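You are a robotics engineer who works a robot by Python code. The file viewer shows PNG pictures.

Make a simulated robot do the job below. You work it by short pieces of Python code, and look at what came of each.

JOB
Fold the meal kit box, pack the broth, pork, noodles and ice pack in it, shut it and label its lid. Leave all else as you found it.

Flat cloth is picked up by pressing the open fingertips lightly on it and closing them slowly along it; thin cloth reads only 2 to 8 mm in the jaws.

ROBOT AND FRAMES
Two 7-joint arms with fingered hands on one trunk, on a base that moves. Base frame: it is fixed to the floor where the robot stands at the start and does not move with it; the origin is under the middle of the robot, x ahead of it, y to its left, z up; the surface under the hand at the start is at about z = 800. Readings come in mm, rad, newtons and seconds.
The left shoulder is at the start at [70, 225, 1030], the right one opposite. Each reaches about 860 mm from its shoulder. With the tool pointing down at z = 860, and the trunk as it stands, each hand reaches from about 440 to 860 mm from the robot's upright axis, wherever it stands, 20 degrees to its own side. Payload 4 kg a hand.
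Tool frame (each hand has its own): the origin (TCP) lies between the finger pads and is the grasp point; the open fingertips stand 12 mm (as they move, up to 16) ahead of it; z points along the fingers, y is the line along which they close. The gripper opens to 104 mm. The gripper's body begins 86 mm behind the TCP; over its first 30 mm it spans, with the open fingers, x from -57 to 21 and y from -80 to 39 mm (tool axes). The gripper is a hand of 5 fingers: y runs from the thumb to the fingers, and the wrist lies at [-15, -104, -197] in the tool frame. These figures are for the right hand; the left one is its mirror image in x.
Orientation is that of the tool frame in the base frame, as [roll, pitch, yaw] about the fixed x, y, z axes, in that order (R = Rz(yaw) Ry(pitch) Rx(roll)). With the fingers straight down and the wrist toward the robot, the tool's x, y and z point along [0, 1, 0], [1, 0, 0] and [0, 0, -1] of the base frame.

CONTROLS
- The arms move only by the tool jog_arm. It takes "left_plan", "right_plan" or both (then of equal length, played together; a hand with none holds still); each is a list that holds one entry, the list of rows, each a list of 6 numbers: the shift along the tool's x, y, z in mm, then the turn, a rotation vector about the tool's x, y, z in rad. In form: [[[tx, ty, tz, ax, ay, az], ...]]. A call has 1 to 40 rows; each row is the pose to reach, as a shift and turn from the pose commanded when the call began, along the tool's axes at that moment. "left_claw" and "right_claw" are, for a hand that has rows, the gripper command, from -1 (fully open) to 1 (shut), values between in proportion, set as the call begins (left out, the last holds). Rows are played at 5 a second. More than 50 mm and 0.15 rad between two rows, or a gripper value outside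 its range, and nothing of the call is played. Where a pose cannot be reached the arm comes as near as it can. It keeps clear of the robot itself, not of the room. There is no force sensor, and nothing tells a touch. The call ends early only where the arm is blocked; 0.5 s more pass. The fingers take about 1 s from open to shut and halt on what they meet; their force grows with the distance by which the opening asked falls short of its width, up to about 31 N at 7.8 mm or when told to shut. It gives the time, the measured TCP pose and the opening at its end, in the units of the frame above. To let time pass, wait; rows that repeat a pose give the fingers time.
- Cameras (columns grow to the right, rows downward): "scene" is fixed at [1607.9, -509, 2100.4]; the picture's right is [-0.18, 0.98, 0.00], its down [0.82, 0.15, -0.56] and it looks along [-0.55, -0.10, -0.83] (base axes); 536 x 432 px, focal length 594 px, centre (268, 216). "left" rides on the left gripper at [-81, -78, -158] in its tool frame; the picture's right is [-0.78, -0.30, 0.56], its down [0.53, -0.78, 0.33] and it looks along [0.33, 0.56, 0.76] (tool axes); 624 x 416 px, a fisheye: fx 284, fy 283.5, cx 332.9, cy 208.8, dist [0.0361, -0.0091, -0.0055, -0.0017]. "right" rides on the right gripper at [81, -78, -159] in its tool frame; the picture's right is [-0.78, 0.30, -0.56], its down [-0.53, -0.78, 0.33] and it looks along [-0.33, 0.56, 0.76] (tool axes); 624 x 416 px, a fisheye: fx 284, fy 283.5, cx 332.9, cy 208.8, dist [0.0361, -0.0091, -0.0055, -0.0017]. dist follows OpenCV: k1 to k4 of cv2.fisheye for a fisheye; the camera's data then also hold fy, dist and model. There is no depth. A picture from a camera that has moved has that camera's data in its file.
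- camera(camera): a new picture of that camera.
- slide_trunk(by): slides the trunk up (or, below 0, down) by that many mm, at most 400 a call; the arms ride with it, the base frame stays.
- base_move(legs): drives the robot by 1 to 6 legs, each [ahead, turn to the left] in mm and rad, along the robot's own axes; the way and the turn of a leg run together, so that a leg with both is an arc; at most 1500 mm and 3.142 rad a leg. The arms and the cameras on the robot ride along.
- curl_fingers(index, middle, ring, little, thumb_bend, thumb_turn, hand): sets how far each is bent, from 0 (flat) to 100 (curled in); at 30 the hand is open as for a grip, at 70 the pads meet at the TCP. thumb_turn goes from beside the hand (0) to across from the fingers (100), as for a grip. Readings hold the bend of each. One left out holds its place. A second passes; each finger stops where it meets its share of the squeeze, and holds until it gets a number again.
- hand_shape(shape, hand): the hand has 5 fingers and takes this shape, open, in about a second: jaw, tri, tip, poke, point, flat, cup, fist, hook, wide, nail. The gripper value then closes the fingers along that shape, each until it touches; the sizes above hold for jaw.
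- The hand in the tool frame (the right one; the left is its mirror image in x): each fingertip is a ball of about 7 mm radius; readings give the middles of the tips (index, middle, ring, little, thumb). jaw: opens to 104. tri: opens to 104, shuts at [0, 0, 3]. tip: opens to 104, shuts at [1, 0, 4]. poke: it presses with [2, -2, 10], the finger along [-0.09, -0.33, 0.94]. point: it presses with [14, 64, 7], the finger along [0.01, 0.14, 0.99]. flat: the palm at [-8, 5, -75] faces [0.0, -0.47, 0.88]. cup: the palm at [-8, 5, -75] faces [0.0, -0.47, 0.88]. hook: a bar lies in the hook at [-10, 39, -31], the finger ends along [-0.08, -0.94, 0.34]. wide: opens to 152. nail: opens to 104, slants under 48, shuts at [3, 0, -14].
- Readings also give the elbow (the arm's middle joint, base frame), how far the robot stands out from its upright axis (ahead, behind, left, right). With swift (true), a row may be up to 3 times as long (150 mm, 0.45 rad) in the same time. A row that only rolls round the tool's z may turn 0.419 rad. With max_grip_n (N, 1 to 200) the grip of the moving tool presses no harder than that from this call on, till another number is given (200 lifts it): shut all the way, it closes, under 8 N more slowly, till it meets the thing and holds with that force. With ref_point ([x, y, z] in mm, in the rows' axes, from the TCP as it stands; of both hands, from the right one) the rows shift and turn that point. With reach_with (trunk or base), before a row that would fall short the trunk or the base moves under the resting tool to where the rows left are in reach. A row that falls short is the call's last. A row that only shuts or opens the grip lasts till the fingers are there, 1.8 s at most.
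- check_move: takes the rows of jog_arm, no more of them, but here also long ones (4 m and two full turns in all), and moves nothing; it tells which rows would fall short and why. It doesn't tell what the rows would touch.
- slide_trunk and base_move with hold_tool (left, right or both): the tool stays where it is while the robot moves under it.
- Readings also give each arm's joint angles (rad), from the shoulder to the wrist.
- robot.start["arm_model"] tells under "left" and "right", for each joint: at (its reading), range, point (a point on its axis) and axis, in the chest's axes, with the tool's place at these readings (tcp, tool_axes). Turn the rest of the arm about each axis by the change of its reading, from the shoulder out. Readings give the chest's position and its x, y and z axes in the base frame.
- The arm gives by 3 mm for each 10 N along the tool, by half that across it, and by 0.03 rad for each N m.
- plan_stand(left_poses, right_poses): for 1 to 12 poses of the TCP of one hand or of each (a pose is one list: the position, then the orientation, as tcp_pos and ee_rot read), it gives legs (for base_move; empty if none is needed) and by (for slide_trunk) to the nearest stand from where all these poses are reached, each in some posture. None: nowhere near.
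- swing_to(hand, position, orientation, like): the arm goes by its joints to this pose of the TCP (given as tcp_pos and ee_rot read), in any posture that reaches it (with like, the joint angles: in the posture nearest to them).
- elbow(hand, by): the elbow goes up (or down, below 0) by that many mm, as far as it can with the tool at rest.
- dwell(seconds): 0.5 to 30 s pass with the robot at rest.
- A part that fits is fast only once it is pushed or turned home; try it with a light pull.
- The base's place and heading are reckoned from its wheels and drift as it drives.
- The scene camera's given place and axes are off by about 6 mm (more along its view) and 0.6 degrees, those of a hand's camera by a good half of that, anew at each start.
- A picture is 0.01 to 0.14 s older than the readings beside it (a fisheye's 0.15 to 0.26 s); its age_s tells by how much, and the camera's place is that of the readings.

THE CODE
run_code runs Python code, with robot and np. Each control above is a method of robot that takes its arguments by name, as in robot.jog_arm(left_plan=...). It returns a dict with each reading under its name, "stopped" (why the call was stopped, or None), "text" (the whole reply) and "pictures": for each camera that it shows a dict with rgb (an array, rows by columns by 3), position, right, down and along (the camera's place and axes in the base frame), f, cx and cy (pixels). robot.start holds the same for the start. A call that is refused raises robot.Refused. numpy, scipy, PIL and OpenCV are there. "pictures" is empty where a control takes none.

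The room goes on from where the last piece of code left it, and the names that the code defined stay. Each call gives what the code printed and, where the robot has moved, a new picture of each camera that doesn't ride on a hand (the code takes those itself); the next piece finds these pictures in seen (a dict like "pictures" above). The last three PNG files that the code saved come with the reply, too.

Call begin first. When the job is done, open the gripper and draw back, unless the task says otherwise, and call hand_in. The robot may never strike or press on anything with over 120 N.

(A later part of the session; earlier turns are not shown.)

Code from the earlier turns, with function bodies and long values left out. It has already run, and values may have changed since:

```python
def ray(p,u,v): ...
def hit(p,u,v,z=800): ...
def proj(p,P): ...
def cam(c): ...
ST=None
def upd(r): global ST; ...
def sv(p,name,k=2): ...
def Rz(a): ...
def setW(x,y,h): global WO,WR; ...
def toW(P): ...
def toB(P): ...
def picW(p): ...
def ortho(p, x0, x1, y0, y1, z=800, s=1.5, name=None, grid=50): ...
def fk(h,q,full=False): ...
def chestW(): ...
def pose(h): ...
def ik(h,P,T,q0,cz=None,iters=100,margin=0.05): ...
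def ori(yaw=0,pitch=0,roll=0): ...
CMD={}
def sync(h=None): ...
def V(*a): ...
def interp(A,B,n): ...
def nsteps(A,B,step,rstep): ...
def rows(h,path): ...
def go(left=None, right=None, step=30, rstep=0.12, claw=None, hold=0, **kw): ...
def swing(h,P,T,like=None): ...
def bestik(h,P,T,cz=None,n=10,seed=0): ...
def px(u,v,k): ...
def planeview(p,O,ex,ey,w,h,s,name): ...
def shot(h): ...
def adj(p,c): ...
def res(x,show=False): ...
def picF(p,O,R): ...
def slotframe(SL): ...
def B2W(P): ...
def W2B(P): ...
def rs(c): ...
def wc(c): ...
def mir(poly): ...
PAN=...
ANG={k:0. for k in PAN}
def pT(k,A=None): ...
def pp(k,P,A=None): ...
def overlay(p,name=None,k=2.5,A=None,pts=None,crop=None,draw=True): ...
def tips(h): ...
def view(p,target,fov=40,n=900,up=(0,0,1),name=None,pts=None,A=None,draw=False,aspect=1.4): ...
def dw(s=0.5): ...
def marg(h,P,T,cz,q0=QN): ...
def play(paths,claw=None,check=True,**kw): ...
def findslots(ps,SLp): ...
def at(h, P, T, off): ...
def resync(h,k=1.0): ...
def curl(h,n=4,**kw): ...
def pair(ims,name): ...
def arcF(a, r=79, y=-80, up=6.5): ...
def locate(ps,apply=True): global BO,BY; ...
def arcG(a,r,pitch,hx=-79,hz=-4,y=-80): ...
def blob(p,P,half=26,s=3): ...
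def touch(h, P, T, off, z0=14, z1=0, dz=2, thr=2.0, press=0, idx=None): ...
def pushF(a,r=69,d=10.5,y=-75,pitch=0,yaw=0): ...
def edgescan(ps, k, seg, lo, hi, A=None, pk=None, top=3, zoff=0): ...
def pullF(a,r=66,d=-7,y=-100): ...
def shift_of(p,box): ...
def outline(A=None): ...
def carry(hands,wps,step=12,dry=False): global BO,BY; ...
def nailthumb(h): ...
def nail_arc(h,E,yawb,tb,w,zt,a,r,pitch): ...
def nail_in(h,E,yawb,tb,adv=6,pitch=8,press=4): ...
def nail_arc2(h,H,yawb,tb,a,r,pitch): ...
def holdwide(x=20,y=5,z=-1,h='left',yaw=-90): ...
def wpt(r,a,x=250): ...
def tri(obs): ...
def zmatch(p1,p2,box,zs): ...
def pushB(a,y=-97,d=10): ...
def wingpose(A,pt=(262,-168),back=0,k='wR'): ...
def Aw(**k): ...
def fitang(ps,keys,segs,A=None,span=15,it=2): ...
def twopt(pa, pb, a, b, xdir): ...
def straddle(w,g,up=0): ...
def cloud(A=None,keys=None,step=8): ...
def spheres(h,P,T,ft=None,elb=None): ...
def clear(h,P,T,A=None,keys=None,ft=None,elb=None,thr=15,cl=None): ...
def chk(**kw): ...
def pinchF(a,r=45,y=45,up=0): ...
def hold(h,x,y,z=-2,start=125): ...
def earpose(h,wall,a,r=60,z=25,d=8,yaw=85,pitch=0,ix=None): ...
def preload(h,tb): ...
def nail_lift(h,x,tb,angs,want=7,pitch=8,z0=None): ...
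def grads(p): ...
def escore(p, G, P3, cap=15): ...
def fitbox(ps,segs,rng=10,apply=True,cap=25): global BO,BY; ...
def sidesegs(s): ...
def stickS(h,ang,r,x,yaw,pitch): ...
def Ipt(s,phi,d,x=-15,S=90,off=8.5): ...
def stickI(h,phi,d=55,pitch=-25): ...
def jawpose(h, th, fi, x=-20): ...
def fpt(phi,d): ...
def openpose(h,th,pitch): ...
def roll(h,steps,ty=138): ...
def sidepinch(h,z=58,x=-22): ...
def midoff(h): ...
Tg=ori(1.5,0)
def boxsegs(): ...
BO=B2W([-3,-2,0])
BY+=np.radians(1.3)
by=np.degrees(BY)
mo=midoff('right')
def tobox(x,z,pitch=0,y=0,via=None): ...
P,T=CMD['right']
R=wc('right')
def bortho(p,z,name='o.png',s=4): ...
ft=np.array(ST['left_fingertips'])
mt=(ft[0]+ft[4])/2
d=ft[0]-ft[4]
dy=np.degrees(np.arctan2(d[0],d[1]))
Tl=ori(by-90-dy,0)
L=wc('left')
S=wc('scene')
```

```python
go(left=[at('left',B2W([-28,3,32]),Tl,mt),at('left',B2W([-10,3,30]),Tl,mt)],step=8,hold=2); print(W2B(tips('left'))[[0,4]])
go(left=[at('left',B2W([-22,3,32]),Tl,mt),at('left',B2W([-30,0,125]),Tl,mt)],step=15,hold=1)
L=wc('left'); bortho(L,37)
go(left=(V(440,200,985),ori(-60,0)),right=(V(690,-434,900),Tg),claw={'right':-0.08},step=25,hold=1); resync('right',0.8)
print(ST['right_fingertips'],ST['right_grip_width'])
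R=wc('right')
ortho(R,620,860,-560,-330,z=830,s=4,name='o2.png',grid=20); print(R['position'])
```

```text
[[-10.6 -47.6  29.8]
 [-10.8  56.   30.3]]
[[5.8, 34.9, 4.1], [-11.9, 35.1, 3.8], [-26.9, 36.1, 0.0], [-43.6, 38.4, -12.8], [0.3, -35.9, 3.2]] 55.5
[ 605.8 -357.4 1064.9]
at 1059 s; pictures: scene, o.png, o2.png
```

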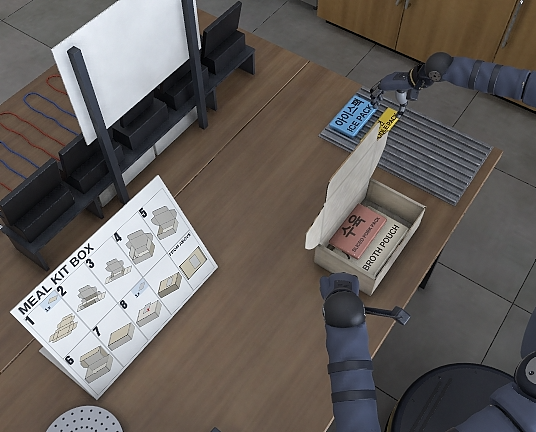

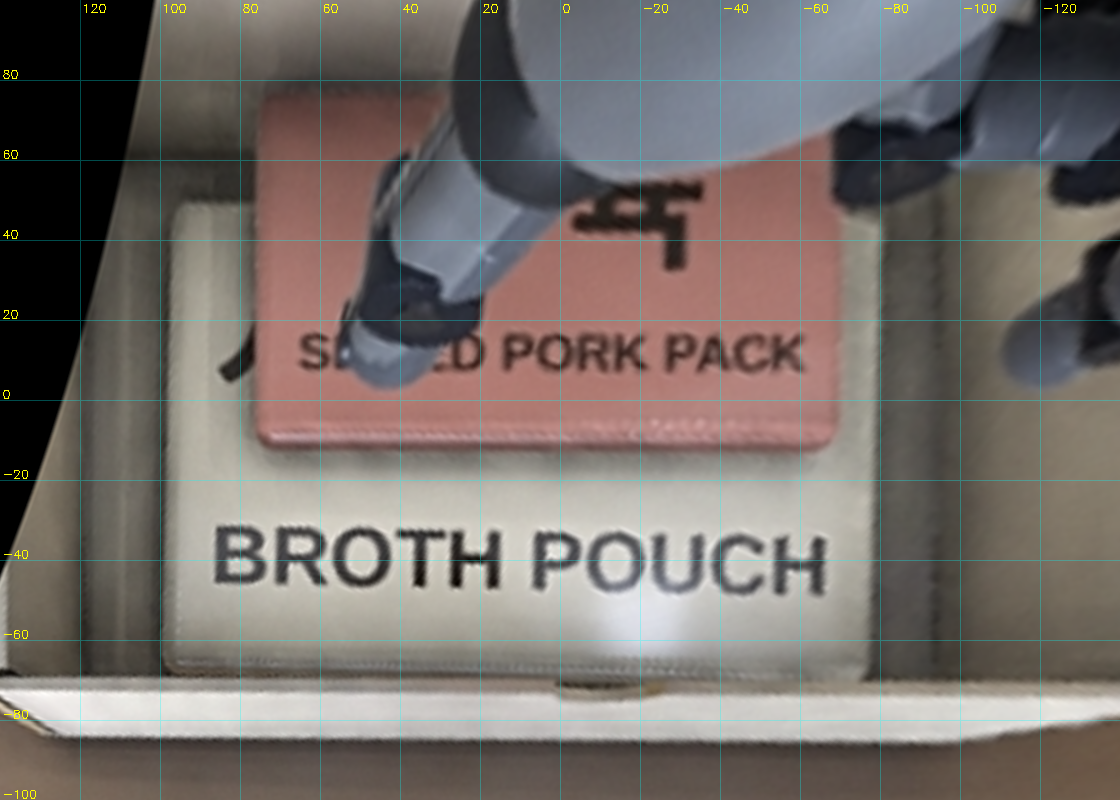

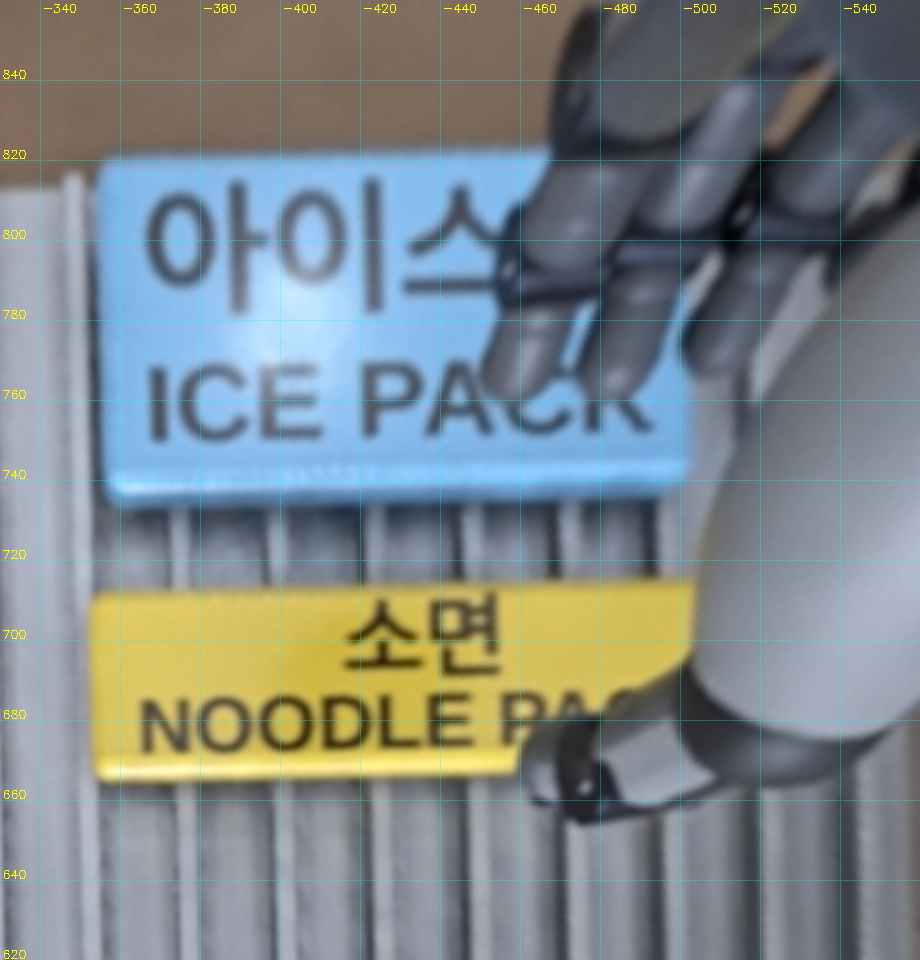

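```python
mo=midoff('right')
go(right=at('right',V(691,-434,845),Tg,mo),step=20,hold=2); resync('right',0.8)
go(right=at('right',V(691,-434,822.5),Tg,mo),step=7,hold=2); print(tips('right')[[0,1,4]])
go(right=(None,None),claw={'right':1},hold=8,max_grip_n=14); print(tips('right')[[0,1,4]],ST['right_grip_width'])
P,T=CMD['right']
go(right=(P+V(0,0,28),None),step=6,hold=2); print(ST['right_grip_width'])
R=wc('right'); overlay(R,'r0.png',2,draw=False)
mo=midoff('right'); BO=B2W([4,0,0])
T=ori(by,-4)
go(right=[(V(690,-434,915),Tg),at('right',V(515,-390,925),Tg,mo),at('right',B2W([-36,4,115]),T,mo)],step=22,hold=1); resync('right',0.8)
R=wc('right'); L=wc('left'); fitbox([R,L],boxsegs(),rng=4); by=np.degrees(BY)
overlay(R,'r.png',2); bortho(R,37); print(ST['right_grip_width'])
```

```text
[[ 725.8 -425.9  823.5]
 [ 726.5 -443.6  823.7]
 [ 655.2 -433.3  824.5]]
[[ 719.1 -425.7  823.3]
 [ 719.  -442.6  823.3]
 [ 661.5 -432.2  824.1]] 42.7
42.1
fit [-1.   0.5 -0.6] score 11.4
box [521.1 -82.5 804.8] 1.0
39.9
at 1072 s; pictures: scene, r0.png, r.png, o.png
```

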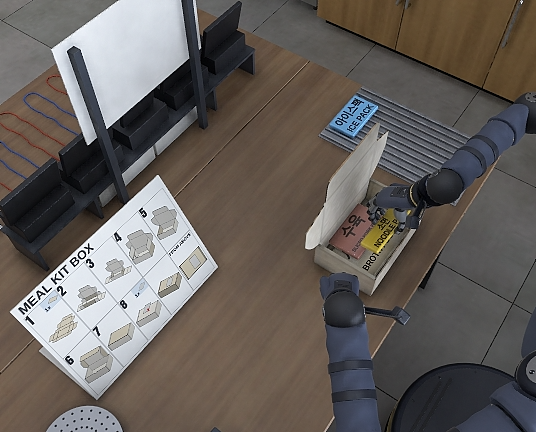

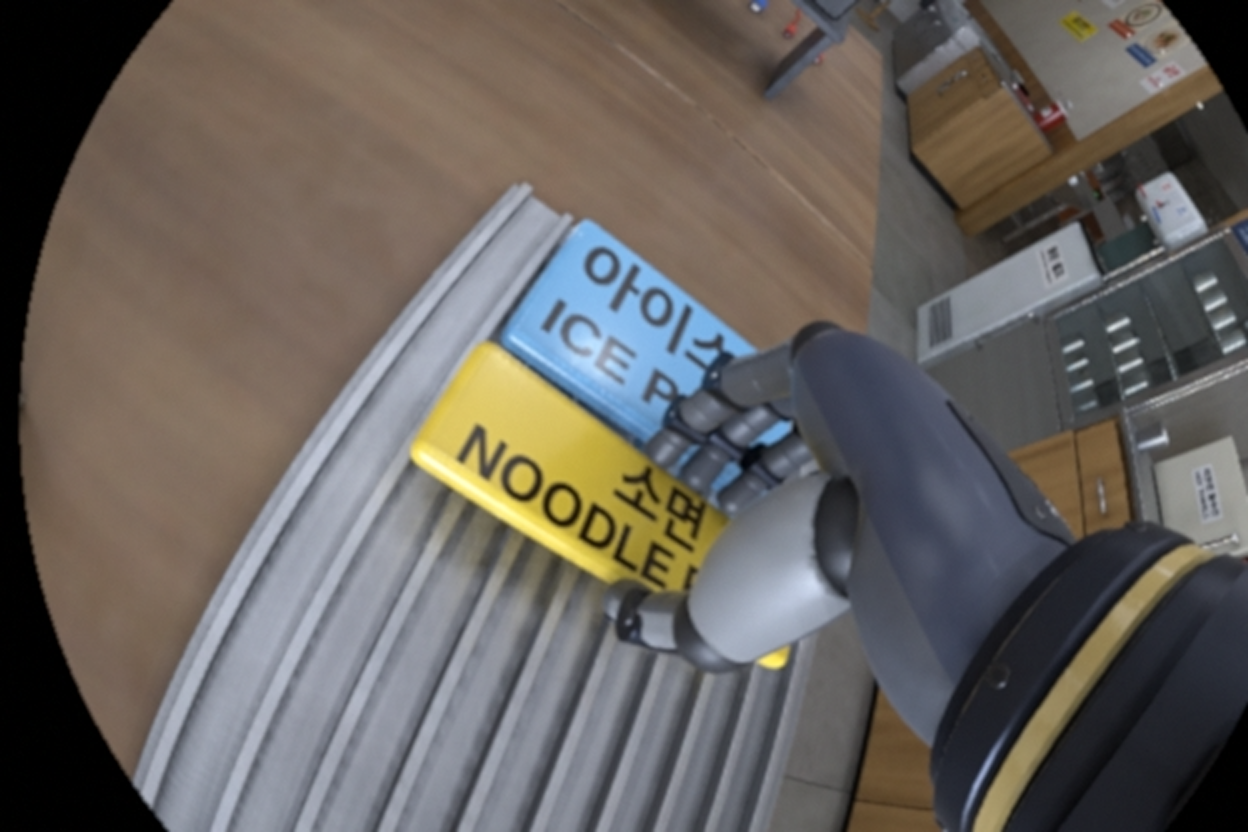

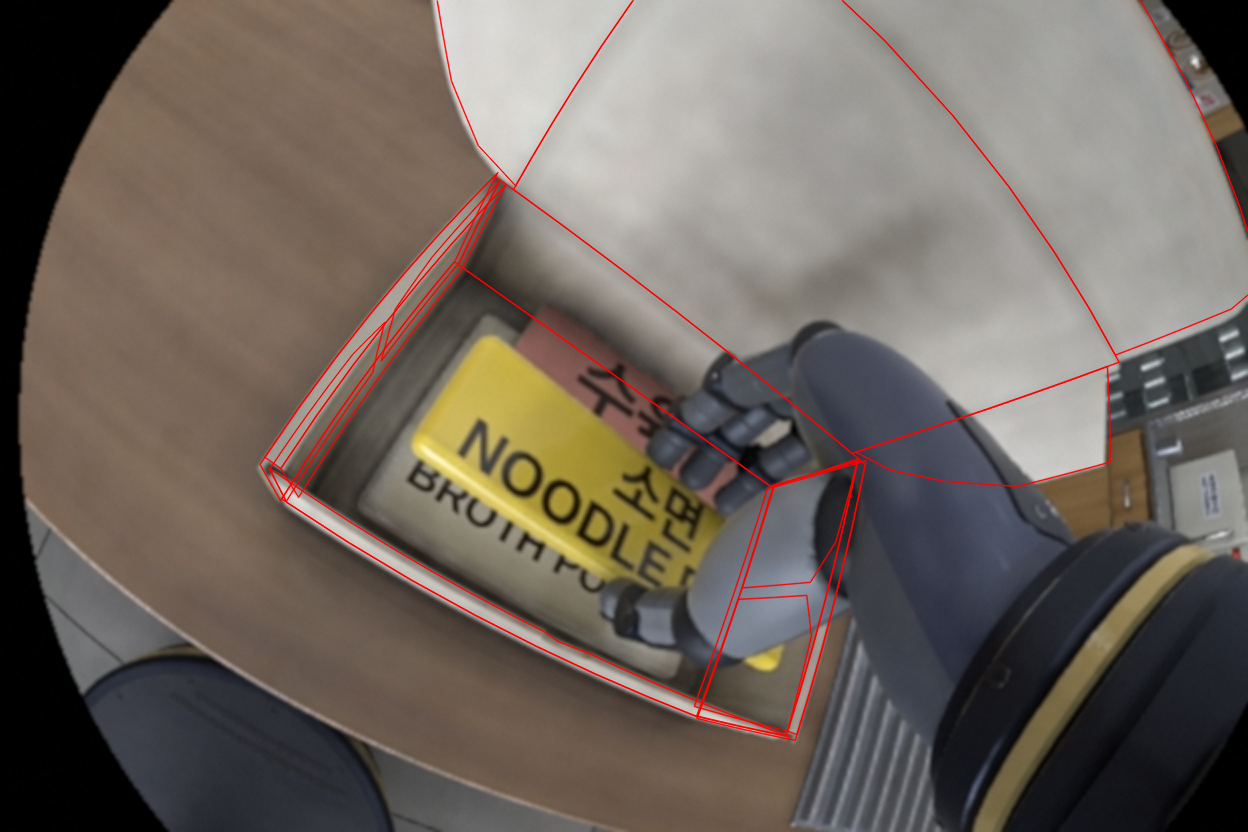

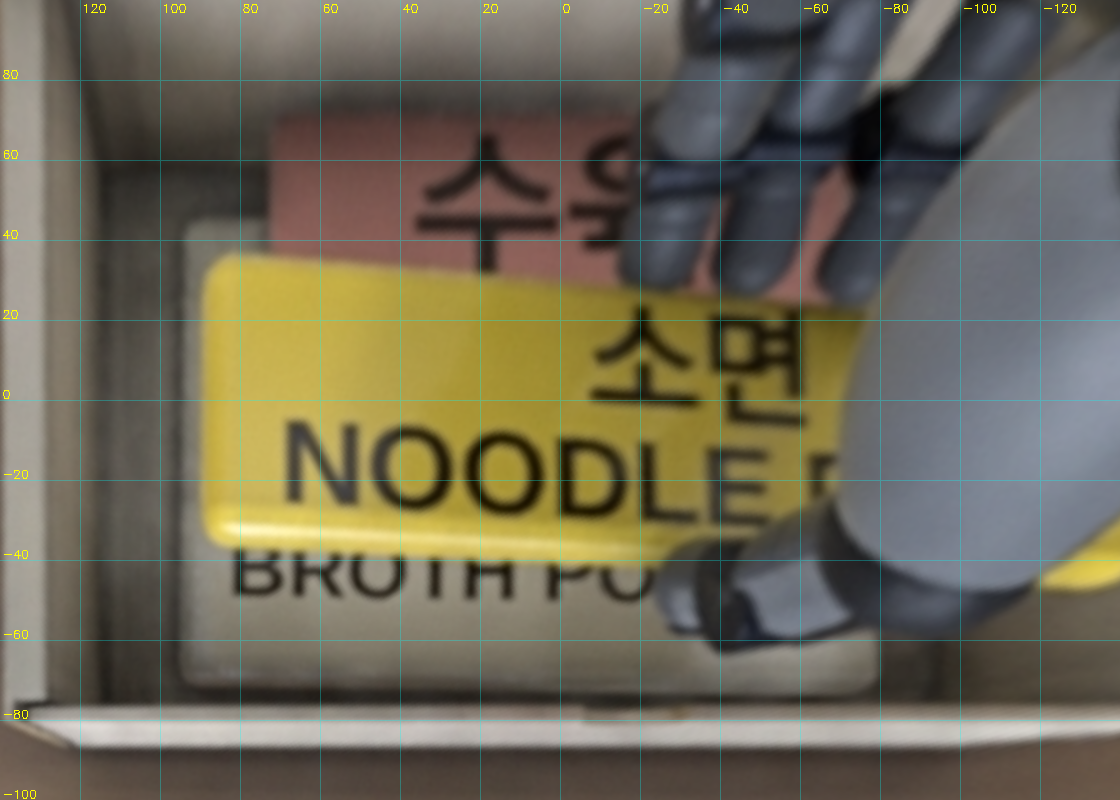

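```python
T=ori(by,-3)
go(right=at('right',B2W([-38,4,58]),T,mo),step=12,hold=1); print(W2B(tips('right'))[[0,1,4]].round(1).tolist())
go(right=at('right',B2W([-39,4,41]),T,mo),step=5,hold=2); print(W2B(tips('right'))[[0,1,4]].round(1).tolist())
R=wc('right'); overlay(R,'r0.png',2,draw=False)
go(right=at('right',B2W([-37,4,41]),T,mo),claw={'right':0.02},hold=6,max_grip_n=200); print(W2B(tips('right'))[[0,1,4]].round(1).tolist(),ST['right_grip_width'])
P,T=CMD['right']
go(right=[(P+V(5,0,15),None),(P+V(15,0,90),None)],step=10,hold=1)
R=wc('right'); L=wc('left'); bortho(R,37); q=view(L,B2W([0,0,50]),fov=45,name='v.png')
```

```text
[[-10.8, 11.1, 55.3], [-11.2, -6.2, 55.6], [-67.8, 3.9, 59.6]]
[[-10.9, 11.0, 39.8], [-11.3, -6.9, 39.5], [-68.0, 5.7, 43.6]]
[[-4.4, 12.5, 39.0], [-4.7, -5.7, 38.9], [-72.0, 6.5, 43.8]] 51.5
at 1079 s; pictures: scene, r0.png, o.png, v.png
```

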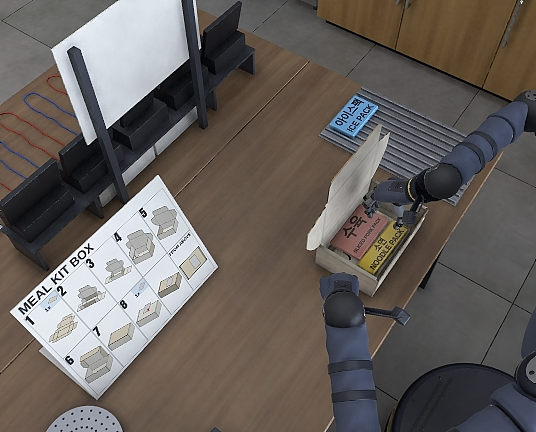

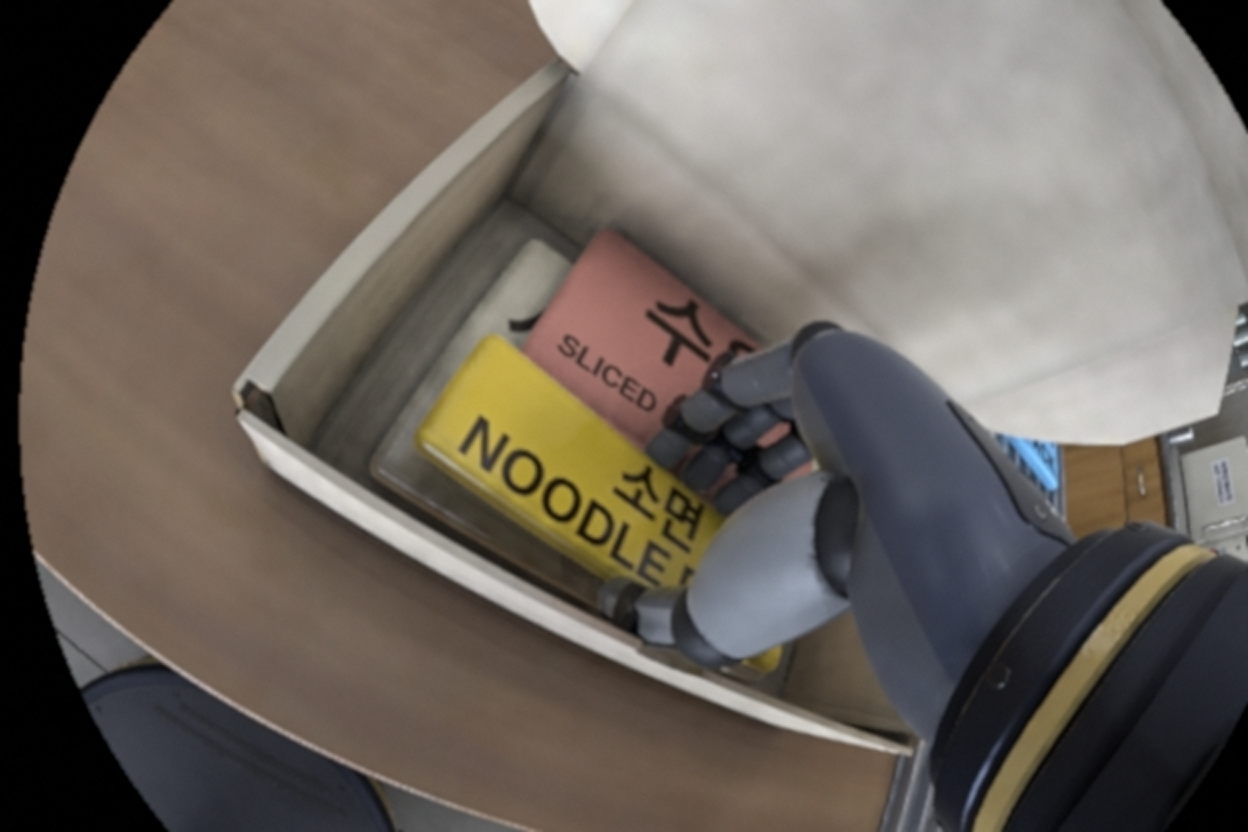

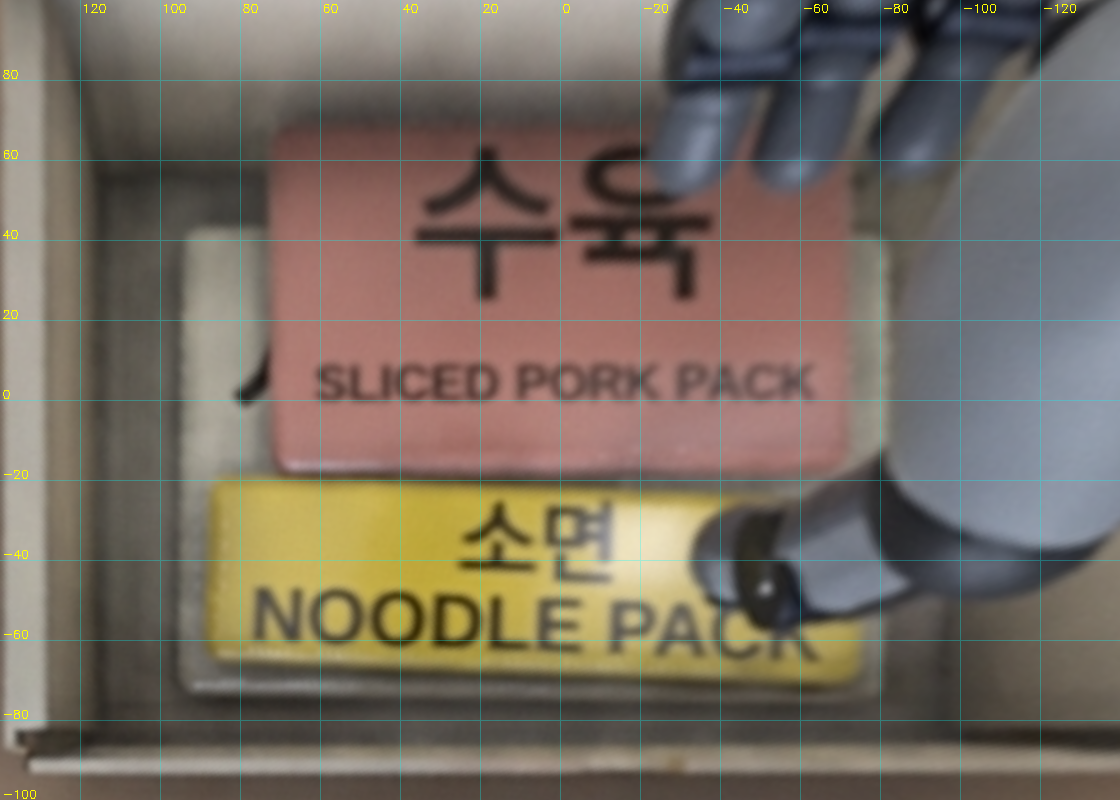

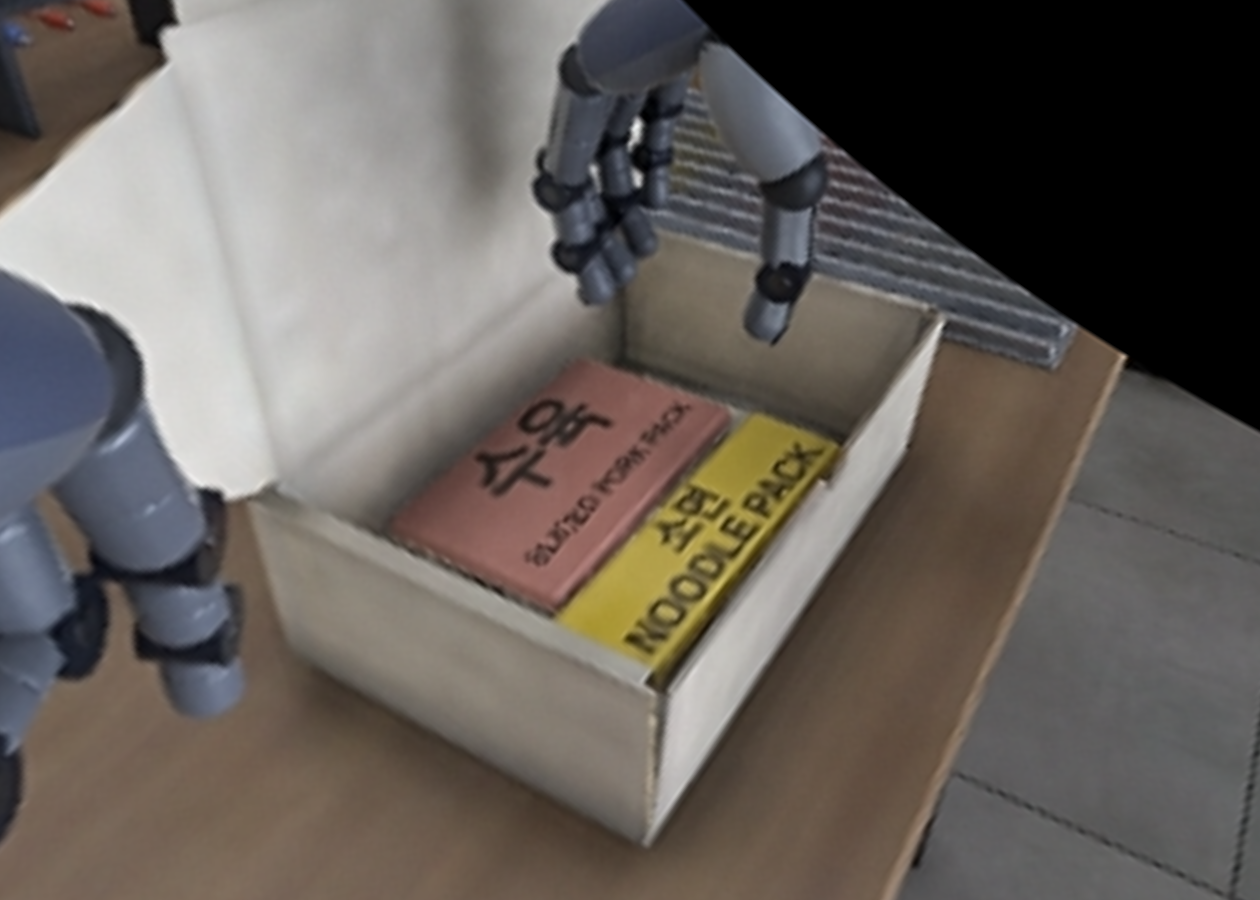

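```python
import inspect
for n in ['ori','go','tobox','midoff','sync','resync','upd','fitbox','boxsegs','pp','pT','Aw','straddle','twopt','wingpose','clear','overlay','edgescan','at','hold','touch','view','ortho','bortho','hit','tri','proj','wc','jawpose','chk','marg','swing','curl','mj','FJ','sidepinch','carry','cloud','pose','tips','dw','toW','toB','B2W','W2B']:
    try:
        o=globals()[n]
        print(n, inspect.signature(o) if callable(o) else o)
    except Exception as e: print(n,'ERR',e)
print(ANG); print(PAN)
print(BO,BY,by)
print(pose('right'),pose('left'))
print({k:(v if not isinstance(v,(dict,str)) else '..') for k,v in ST.items()})
```

```text
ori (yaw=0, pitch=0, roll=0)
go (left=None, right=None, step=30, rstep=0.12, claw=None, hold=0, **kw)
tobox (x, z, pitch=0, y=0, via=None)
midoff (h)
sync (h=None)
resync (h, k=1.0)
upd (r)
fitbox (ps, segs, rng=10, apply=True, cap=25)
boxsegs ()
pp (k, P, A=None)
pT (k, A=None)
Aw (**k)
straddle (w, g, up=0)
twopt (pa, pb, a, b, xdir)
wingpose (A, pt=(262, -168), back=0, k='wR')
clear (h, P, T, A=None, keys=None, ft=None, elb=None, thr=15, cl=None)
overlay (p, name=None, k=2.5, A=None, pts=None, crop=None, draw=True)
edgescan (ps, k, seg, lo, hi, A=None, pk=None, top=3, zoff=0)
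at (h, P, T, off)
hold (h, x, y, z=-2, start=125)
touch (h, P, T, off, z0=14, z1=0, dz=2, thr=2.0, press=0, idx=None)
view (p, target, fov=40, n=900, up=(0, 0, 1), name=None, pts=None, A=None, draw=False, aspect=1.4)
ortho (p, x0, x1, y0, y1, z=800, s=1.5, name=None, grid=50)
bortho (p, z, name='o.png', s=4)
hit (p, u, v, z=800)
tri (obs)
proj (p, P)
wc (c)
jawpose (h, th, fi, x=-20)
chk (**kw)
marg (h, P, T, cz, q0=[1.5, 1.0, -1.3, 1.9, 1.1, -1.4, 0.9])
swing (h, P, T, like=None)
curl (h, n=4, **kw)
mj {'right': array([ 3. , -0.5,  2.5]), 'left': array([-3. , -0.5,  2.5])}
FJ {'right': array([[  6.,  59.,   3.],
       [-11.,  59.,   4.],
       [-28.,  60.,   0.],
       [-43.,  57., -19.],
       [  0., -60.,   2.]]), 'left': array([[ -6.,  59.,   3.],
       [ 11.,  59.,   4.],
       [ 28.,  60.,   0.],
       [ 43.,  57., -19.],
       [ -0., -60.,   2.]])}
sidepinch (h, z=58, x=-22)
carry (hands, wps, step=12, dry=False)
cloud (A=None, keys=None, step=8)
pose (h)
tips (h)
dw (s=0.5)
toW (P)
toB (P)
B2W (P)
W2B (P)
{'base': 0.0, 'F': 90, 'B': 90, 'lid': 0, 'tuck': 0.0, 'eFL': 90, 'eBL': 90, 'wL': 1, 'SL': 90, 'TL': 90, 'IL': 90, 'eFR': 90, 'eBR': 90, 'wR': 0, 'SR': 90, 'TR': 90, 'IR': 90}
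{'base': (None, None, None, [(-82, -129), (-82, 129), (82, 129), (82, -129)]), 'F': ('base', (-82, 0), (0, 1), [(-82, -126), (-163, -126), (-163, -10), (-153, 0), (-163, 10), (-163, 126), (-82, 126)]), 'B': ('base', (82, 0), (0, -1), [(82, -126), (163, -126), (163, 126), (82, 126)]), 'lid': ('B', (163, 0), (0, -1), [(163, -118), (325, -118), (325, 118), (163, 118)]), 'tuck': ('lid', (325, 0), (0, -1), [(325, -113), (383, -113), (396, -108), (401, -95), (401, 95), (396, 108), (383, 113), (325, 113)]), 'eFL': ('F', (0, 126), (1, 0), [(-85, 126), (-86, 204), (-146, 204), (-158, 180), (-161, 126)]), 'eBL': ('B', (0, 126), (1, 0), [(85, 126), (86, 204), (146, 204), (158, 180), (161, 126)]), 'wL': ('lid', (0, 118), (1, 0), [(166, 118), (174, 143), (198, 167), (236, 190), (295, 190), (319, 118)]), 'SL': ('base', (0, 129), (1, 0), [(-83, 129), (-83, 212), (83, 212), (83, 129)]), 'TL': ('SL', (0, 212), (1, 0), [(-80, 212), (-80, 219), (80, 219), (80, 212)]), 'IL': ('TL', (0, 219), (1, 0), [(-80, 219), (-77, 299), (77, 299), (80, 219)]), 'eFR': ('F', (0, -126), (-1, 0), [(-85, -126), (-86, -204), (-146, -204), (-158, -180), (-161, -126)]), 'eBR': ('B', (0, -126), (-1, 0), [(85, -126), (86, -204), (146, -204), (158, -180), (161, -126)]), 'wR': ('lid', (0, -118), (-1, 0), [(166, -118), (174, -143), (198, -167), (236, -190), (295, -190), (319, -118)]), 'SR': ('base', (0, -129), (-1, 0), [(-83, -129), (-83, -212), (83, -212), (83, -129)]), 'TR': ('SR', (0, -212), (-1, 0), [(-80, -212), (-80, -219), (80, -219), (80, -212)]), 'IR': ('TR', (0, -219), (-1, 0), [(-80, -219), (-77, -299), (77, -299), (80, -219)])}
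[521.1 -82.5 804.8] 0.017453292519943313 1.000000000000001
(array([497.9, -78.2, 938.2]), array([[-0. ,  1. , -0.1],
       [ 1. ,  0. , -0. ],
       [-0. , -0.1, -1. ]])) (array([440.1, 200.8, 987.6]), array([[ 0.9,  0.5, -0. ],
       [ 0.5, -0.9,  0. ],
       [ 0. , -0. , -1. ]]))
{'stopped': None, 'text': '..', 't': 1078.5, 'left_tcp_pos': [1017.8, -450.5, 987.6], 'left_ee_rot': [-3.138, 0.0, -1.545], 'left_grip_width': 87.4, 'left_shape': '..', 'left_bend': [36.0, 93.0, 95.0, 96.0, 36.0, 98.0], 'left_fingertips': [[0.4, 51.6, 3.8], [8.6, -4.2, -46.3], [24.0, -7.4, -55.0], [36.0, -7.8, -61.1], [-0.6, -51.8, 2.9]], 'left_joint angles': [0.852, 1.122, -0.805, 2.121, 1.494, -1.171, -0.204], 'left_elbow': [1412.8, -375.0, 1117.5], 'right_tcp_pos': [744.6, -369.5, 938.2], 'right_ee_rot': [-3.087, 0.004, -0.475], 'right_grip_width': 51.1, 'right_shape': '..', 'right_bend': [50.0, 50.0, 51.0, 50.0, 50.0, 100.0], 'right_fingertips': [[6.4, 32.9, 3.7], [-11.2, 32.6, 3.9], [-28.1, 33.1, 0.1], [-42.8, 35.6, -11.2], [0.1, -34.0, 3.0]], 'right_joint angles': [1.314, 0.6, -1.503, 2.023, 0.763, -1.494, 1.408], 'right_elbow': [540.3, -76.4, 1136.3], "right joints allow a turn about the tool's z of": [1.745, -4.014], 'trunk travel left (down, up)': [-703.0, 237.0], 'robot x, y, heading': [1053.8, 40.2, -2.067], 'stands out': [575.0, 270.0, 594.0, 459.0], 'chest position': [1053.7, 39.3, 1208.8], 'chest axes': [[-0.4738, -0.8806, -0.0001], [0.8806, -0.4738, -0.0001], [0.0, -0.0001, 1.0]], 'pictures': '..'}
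at 1079 s; pictures: none, as the robot has not moved
```

```python
R=wc('right');L=wc('left');S=wc('scene')
print(fitbox([R,L],boxsegs(),rng=5,apply=False))
overlay(R,'r.png',2);overlay(L,'l.png',2);overlay(S,'s.png',4,crop=(260,80,530,330))
```

```text
fit [-5.5  0.5  0.1] score 8.5
None
at 1079 s; pictures: r.png, l.png, s.png
```

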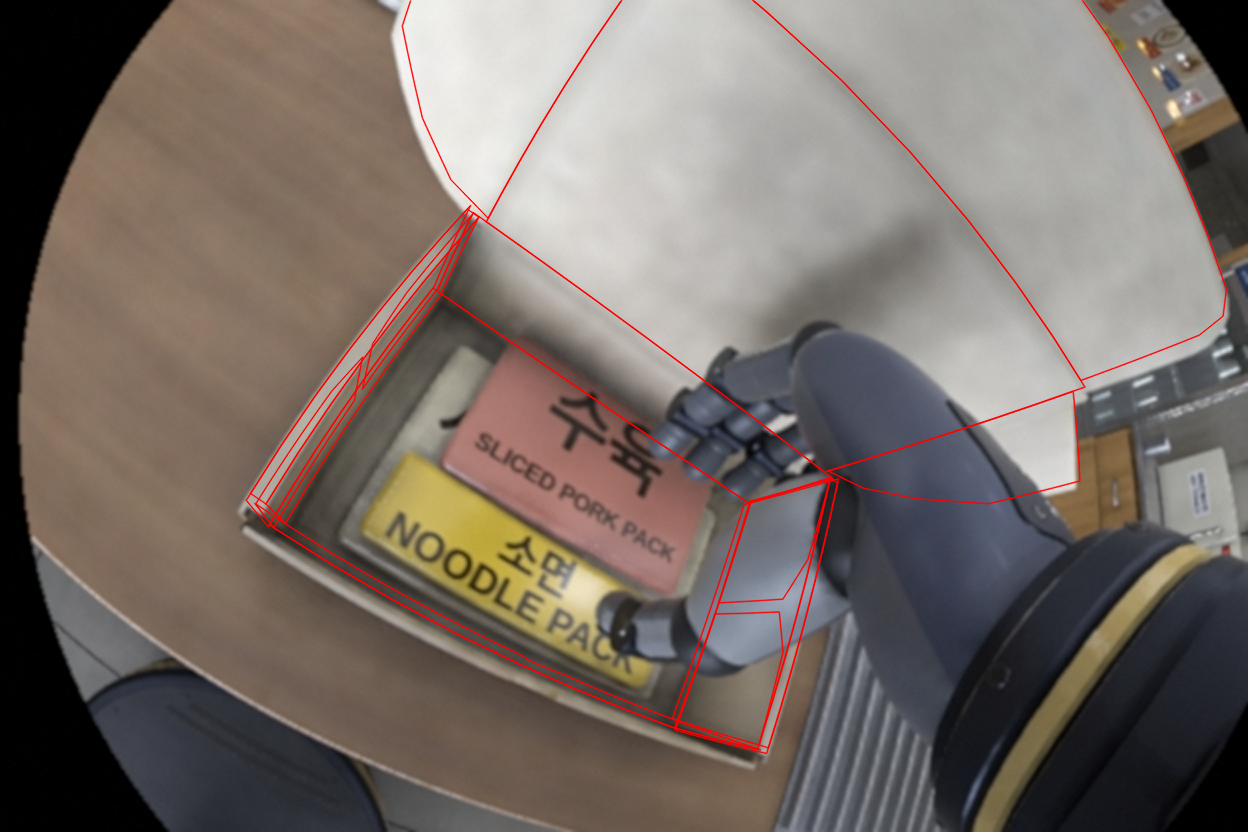

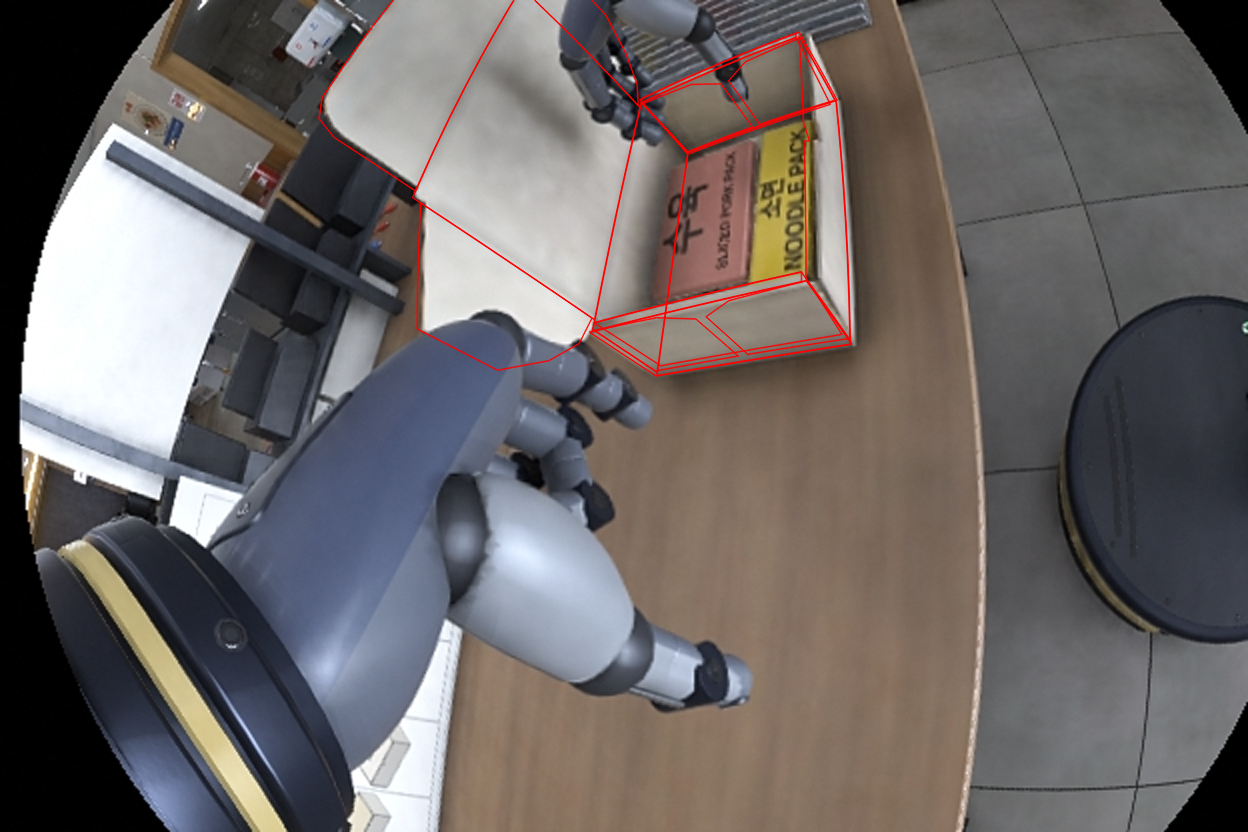

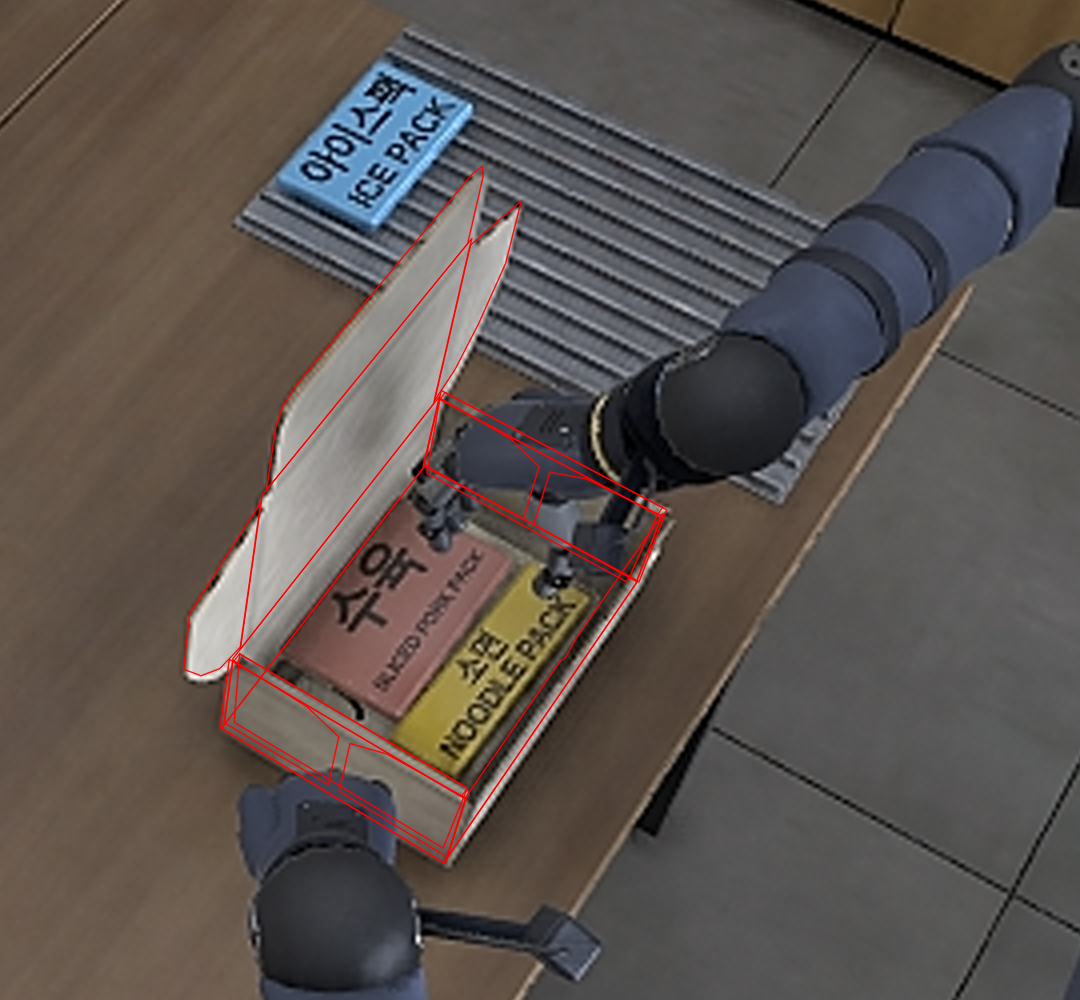

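```python
segs=[s for s in boxsegs() if s[0]!='F']
fitbox([R,L],segs,rng=5,apply=False)
fitbox([R],segs,rng=5,apply=False)
fitbox([L],segs,rng=5,apply=False)
edgescan([R,L,S],'F',[(-163,-120),(-163,-20)],78,96)
edgescan([R,L,S],'F',[(-163,120),(-163,20)],78,96)
```

```text
fit [-5.   0.5 -0. ] score 6.1
fit [-4.5  0.5  0.1] score 6.1
fit [-6.5  1.  -0.8] score 6.3
F [(85.5, 15.0), (82.0, 14.9), (88.5, 6.6)]
F [(85.0, 15.0), (83.0, 14.4), (89.0, 3.2)]
F [(86.0, 14.9), (81.5, 13.8), (83.5, 13.2)]
F [(82.0, 15.0), (85.0, 13.8), (93.0, 9.3)]
F [(85.5, 15.0), (87.5, 14.8), (91.0, 11.6)]
F [(81.5, 15.0), (87.0, 15.0), (90.5, 8.4)]
at 1079 s; pictures: none, as the robot has not moved
```

```python
BO=B2W([-4,0.5,0]); ANG['F']=87
Tg=ori(1.5,0)
go(right=[(V(500,-100,950),None),(V(515,-390,950),Tg)],claw={'right':-0.75},step=30)
upd(robot.base_move(legs=[[60,0]])); sync()
print(toW([*ST['robot x, y, heading'][:2],0]),pose('right')[0],pose('left')[0],ST['right_grip_width'],ST['chest position'])
mo=midoff('right'); print(mo)
print(chk(right=at('right',V(782,-429,821.5),Tg,mo)))
print(chk(right=at('right',V(782,-429,900),Tg,mo)))
```

```text
right err [-2.8  1.5  0.3] 0.003
[51.7 -0.5  0. ] [ 573.3 -387.8  949.8] [498.8 200.5 987.3] 92.3 [1024.9, -11.4, 1207.9]
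[-0.2 -0.9  3.8]
every row is in reach
every row is in reach
at 1083 s; pictures: scene
```

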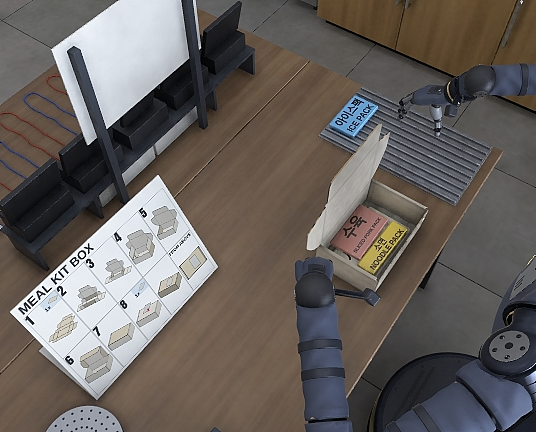

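```python
go(right=[at('right',V(700,-429,930),Tg,mo),at('right',V(782,-429,885),Tg,mo)],step=25,hold=1); resync('right',0.8)
R=wc('right')
ortho(R,680,880,-540,-320,z=830,s=4,name='o.png',grid=20)
print(tips('right').round(1))
overlay(R,'r.png',2,draw=False)
```

```text
[[ 837.5 -423.3  884.1]
 [ 837.4 -439.5  885.3]
 [ 838.  -456.3  889.4]
 [ 834.8 -471.4  904.3]
 [ 729.4 -432.1  886.4]]
at 1086 s; pictures: scene, o.png, r.png
```

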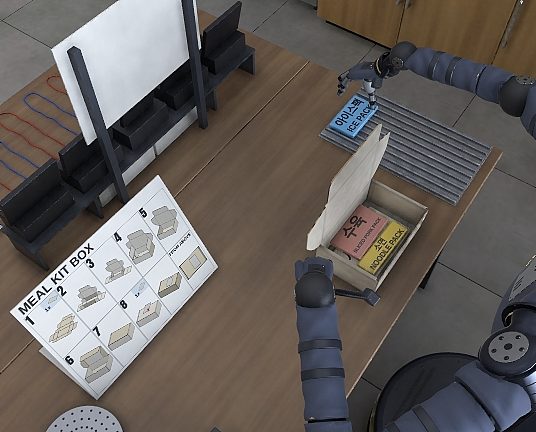

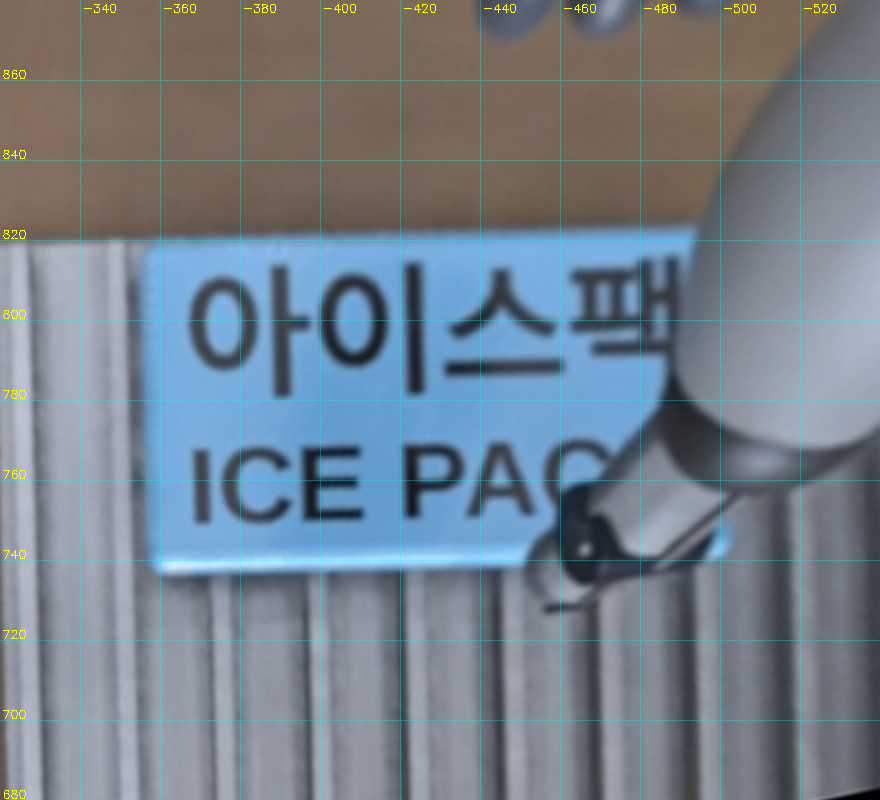

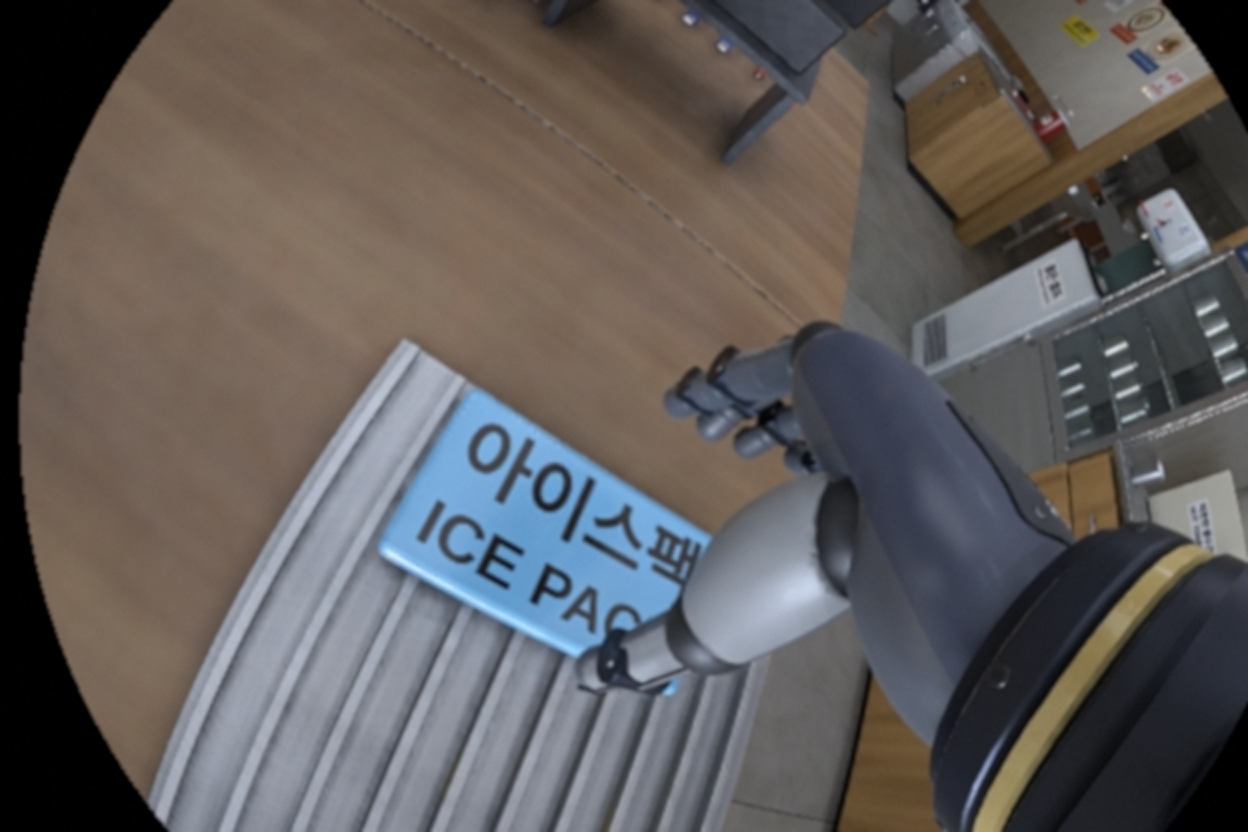

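```python
go(right=at('right',V(780,-429,850),Tg,mo),claw={'right':-0.85},step=12,hold=2); resync('right',0.8); mo=midoff('right'); print(tips('right').round(1)[[0,1,4]].tolist())
go(right=at('right',V(780.5,-429,821.5),Tg,mo),step=6,hold=2); print(tips('right').round(1)[[0,1,4]].tolist())
go(right=CMD['right'],claw={'right':1},hold=8,max_grip_n=22); print(ST['right_grip_width'],ST['right_bend'],tips('right').round(1).tolist())
P=CMD['right'][0]
go(right=(P+V(0,0,30),None),step=6,hold=1); print(ST['right_grip_width'])
R=wc('right'); overlay(R,'r.png',2,draw=False)
```

```text
[[831.5, -420.3, 848.5], [835.8, -437.4, 849.5], [723.8, -429.0, 851.0]]
[[834.0, -420.9, 820.1], [836.7, -438.8, 820.8], [724.7, -429.9, 822.0]]
85.3 [36.0, 38.0, 39.0, 41.0, 39.0, 98.0] [[831.1, -421.2, 820.4], [829.9, -437.9, 821.7], [830.2, -456.1, 825.3], [829.8, -470.2, 838.6], [736.7, -428.6, 821.9]]
85.7
at 1093 s; pictures: scene, r.png
```

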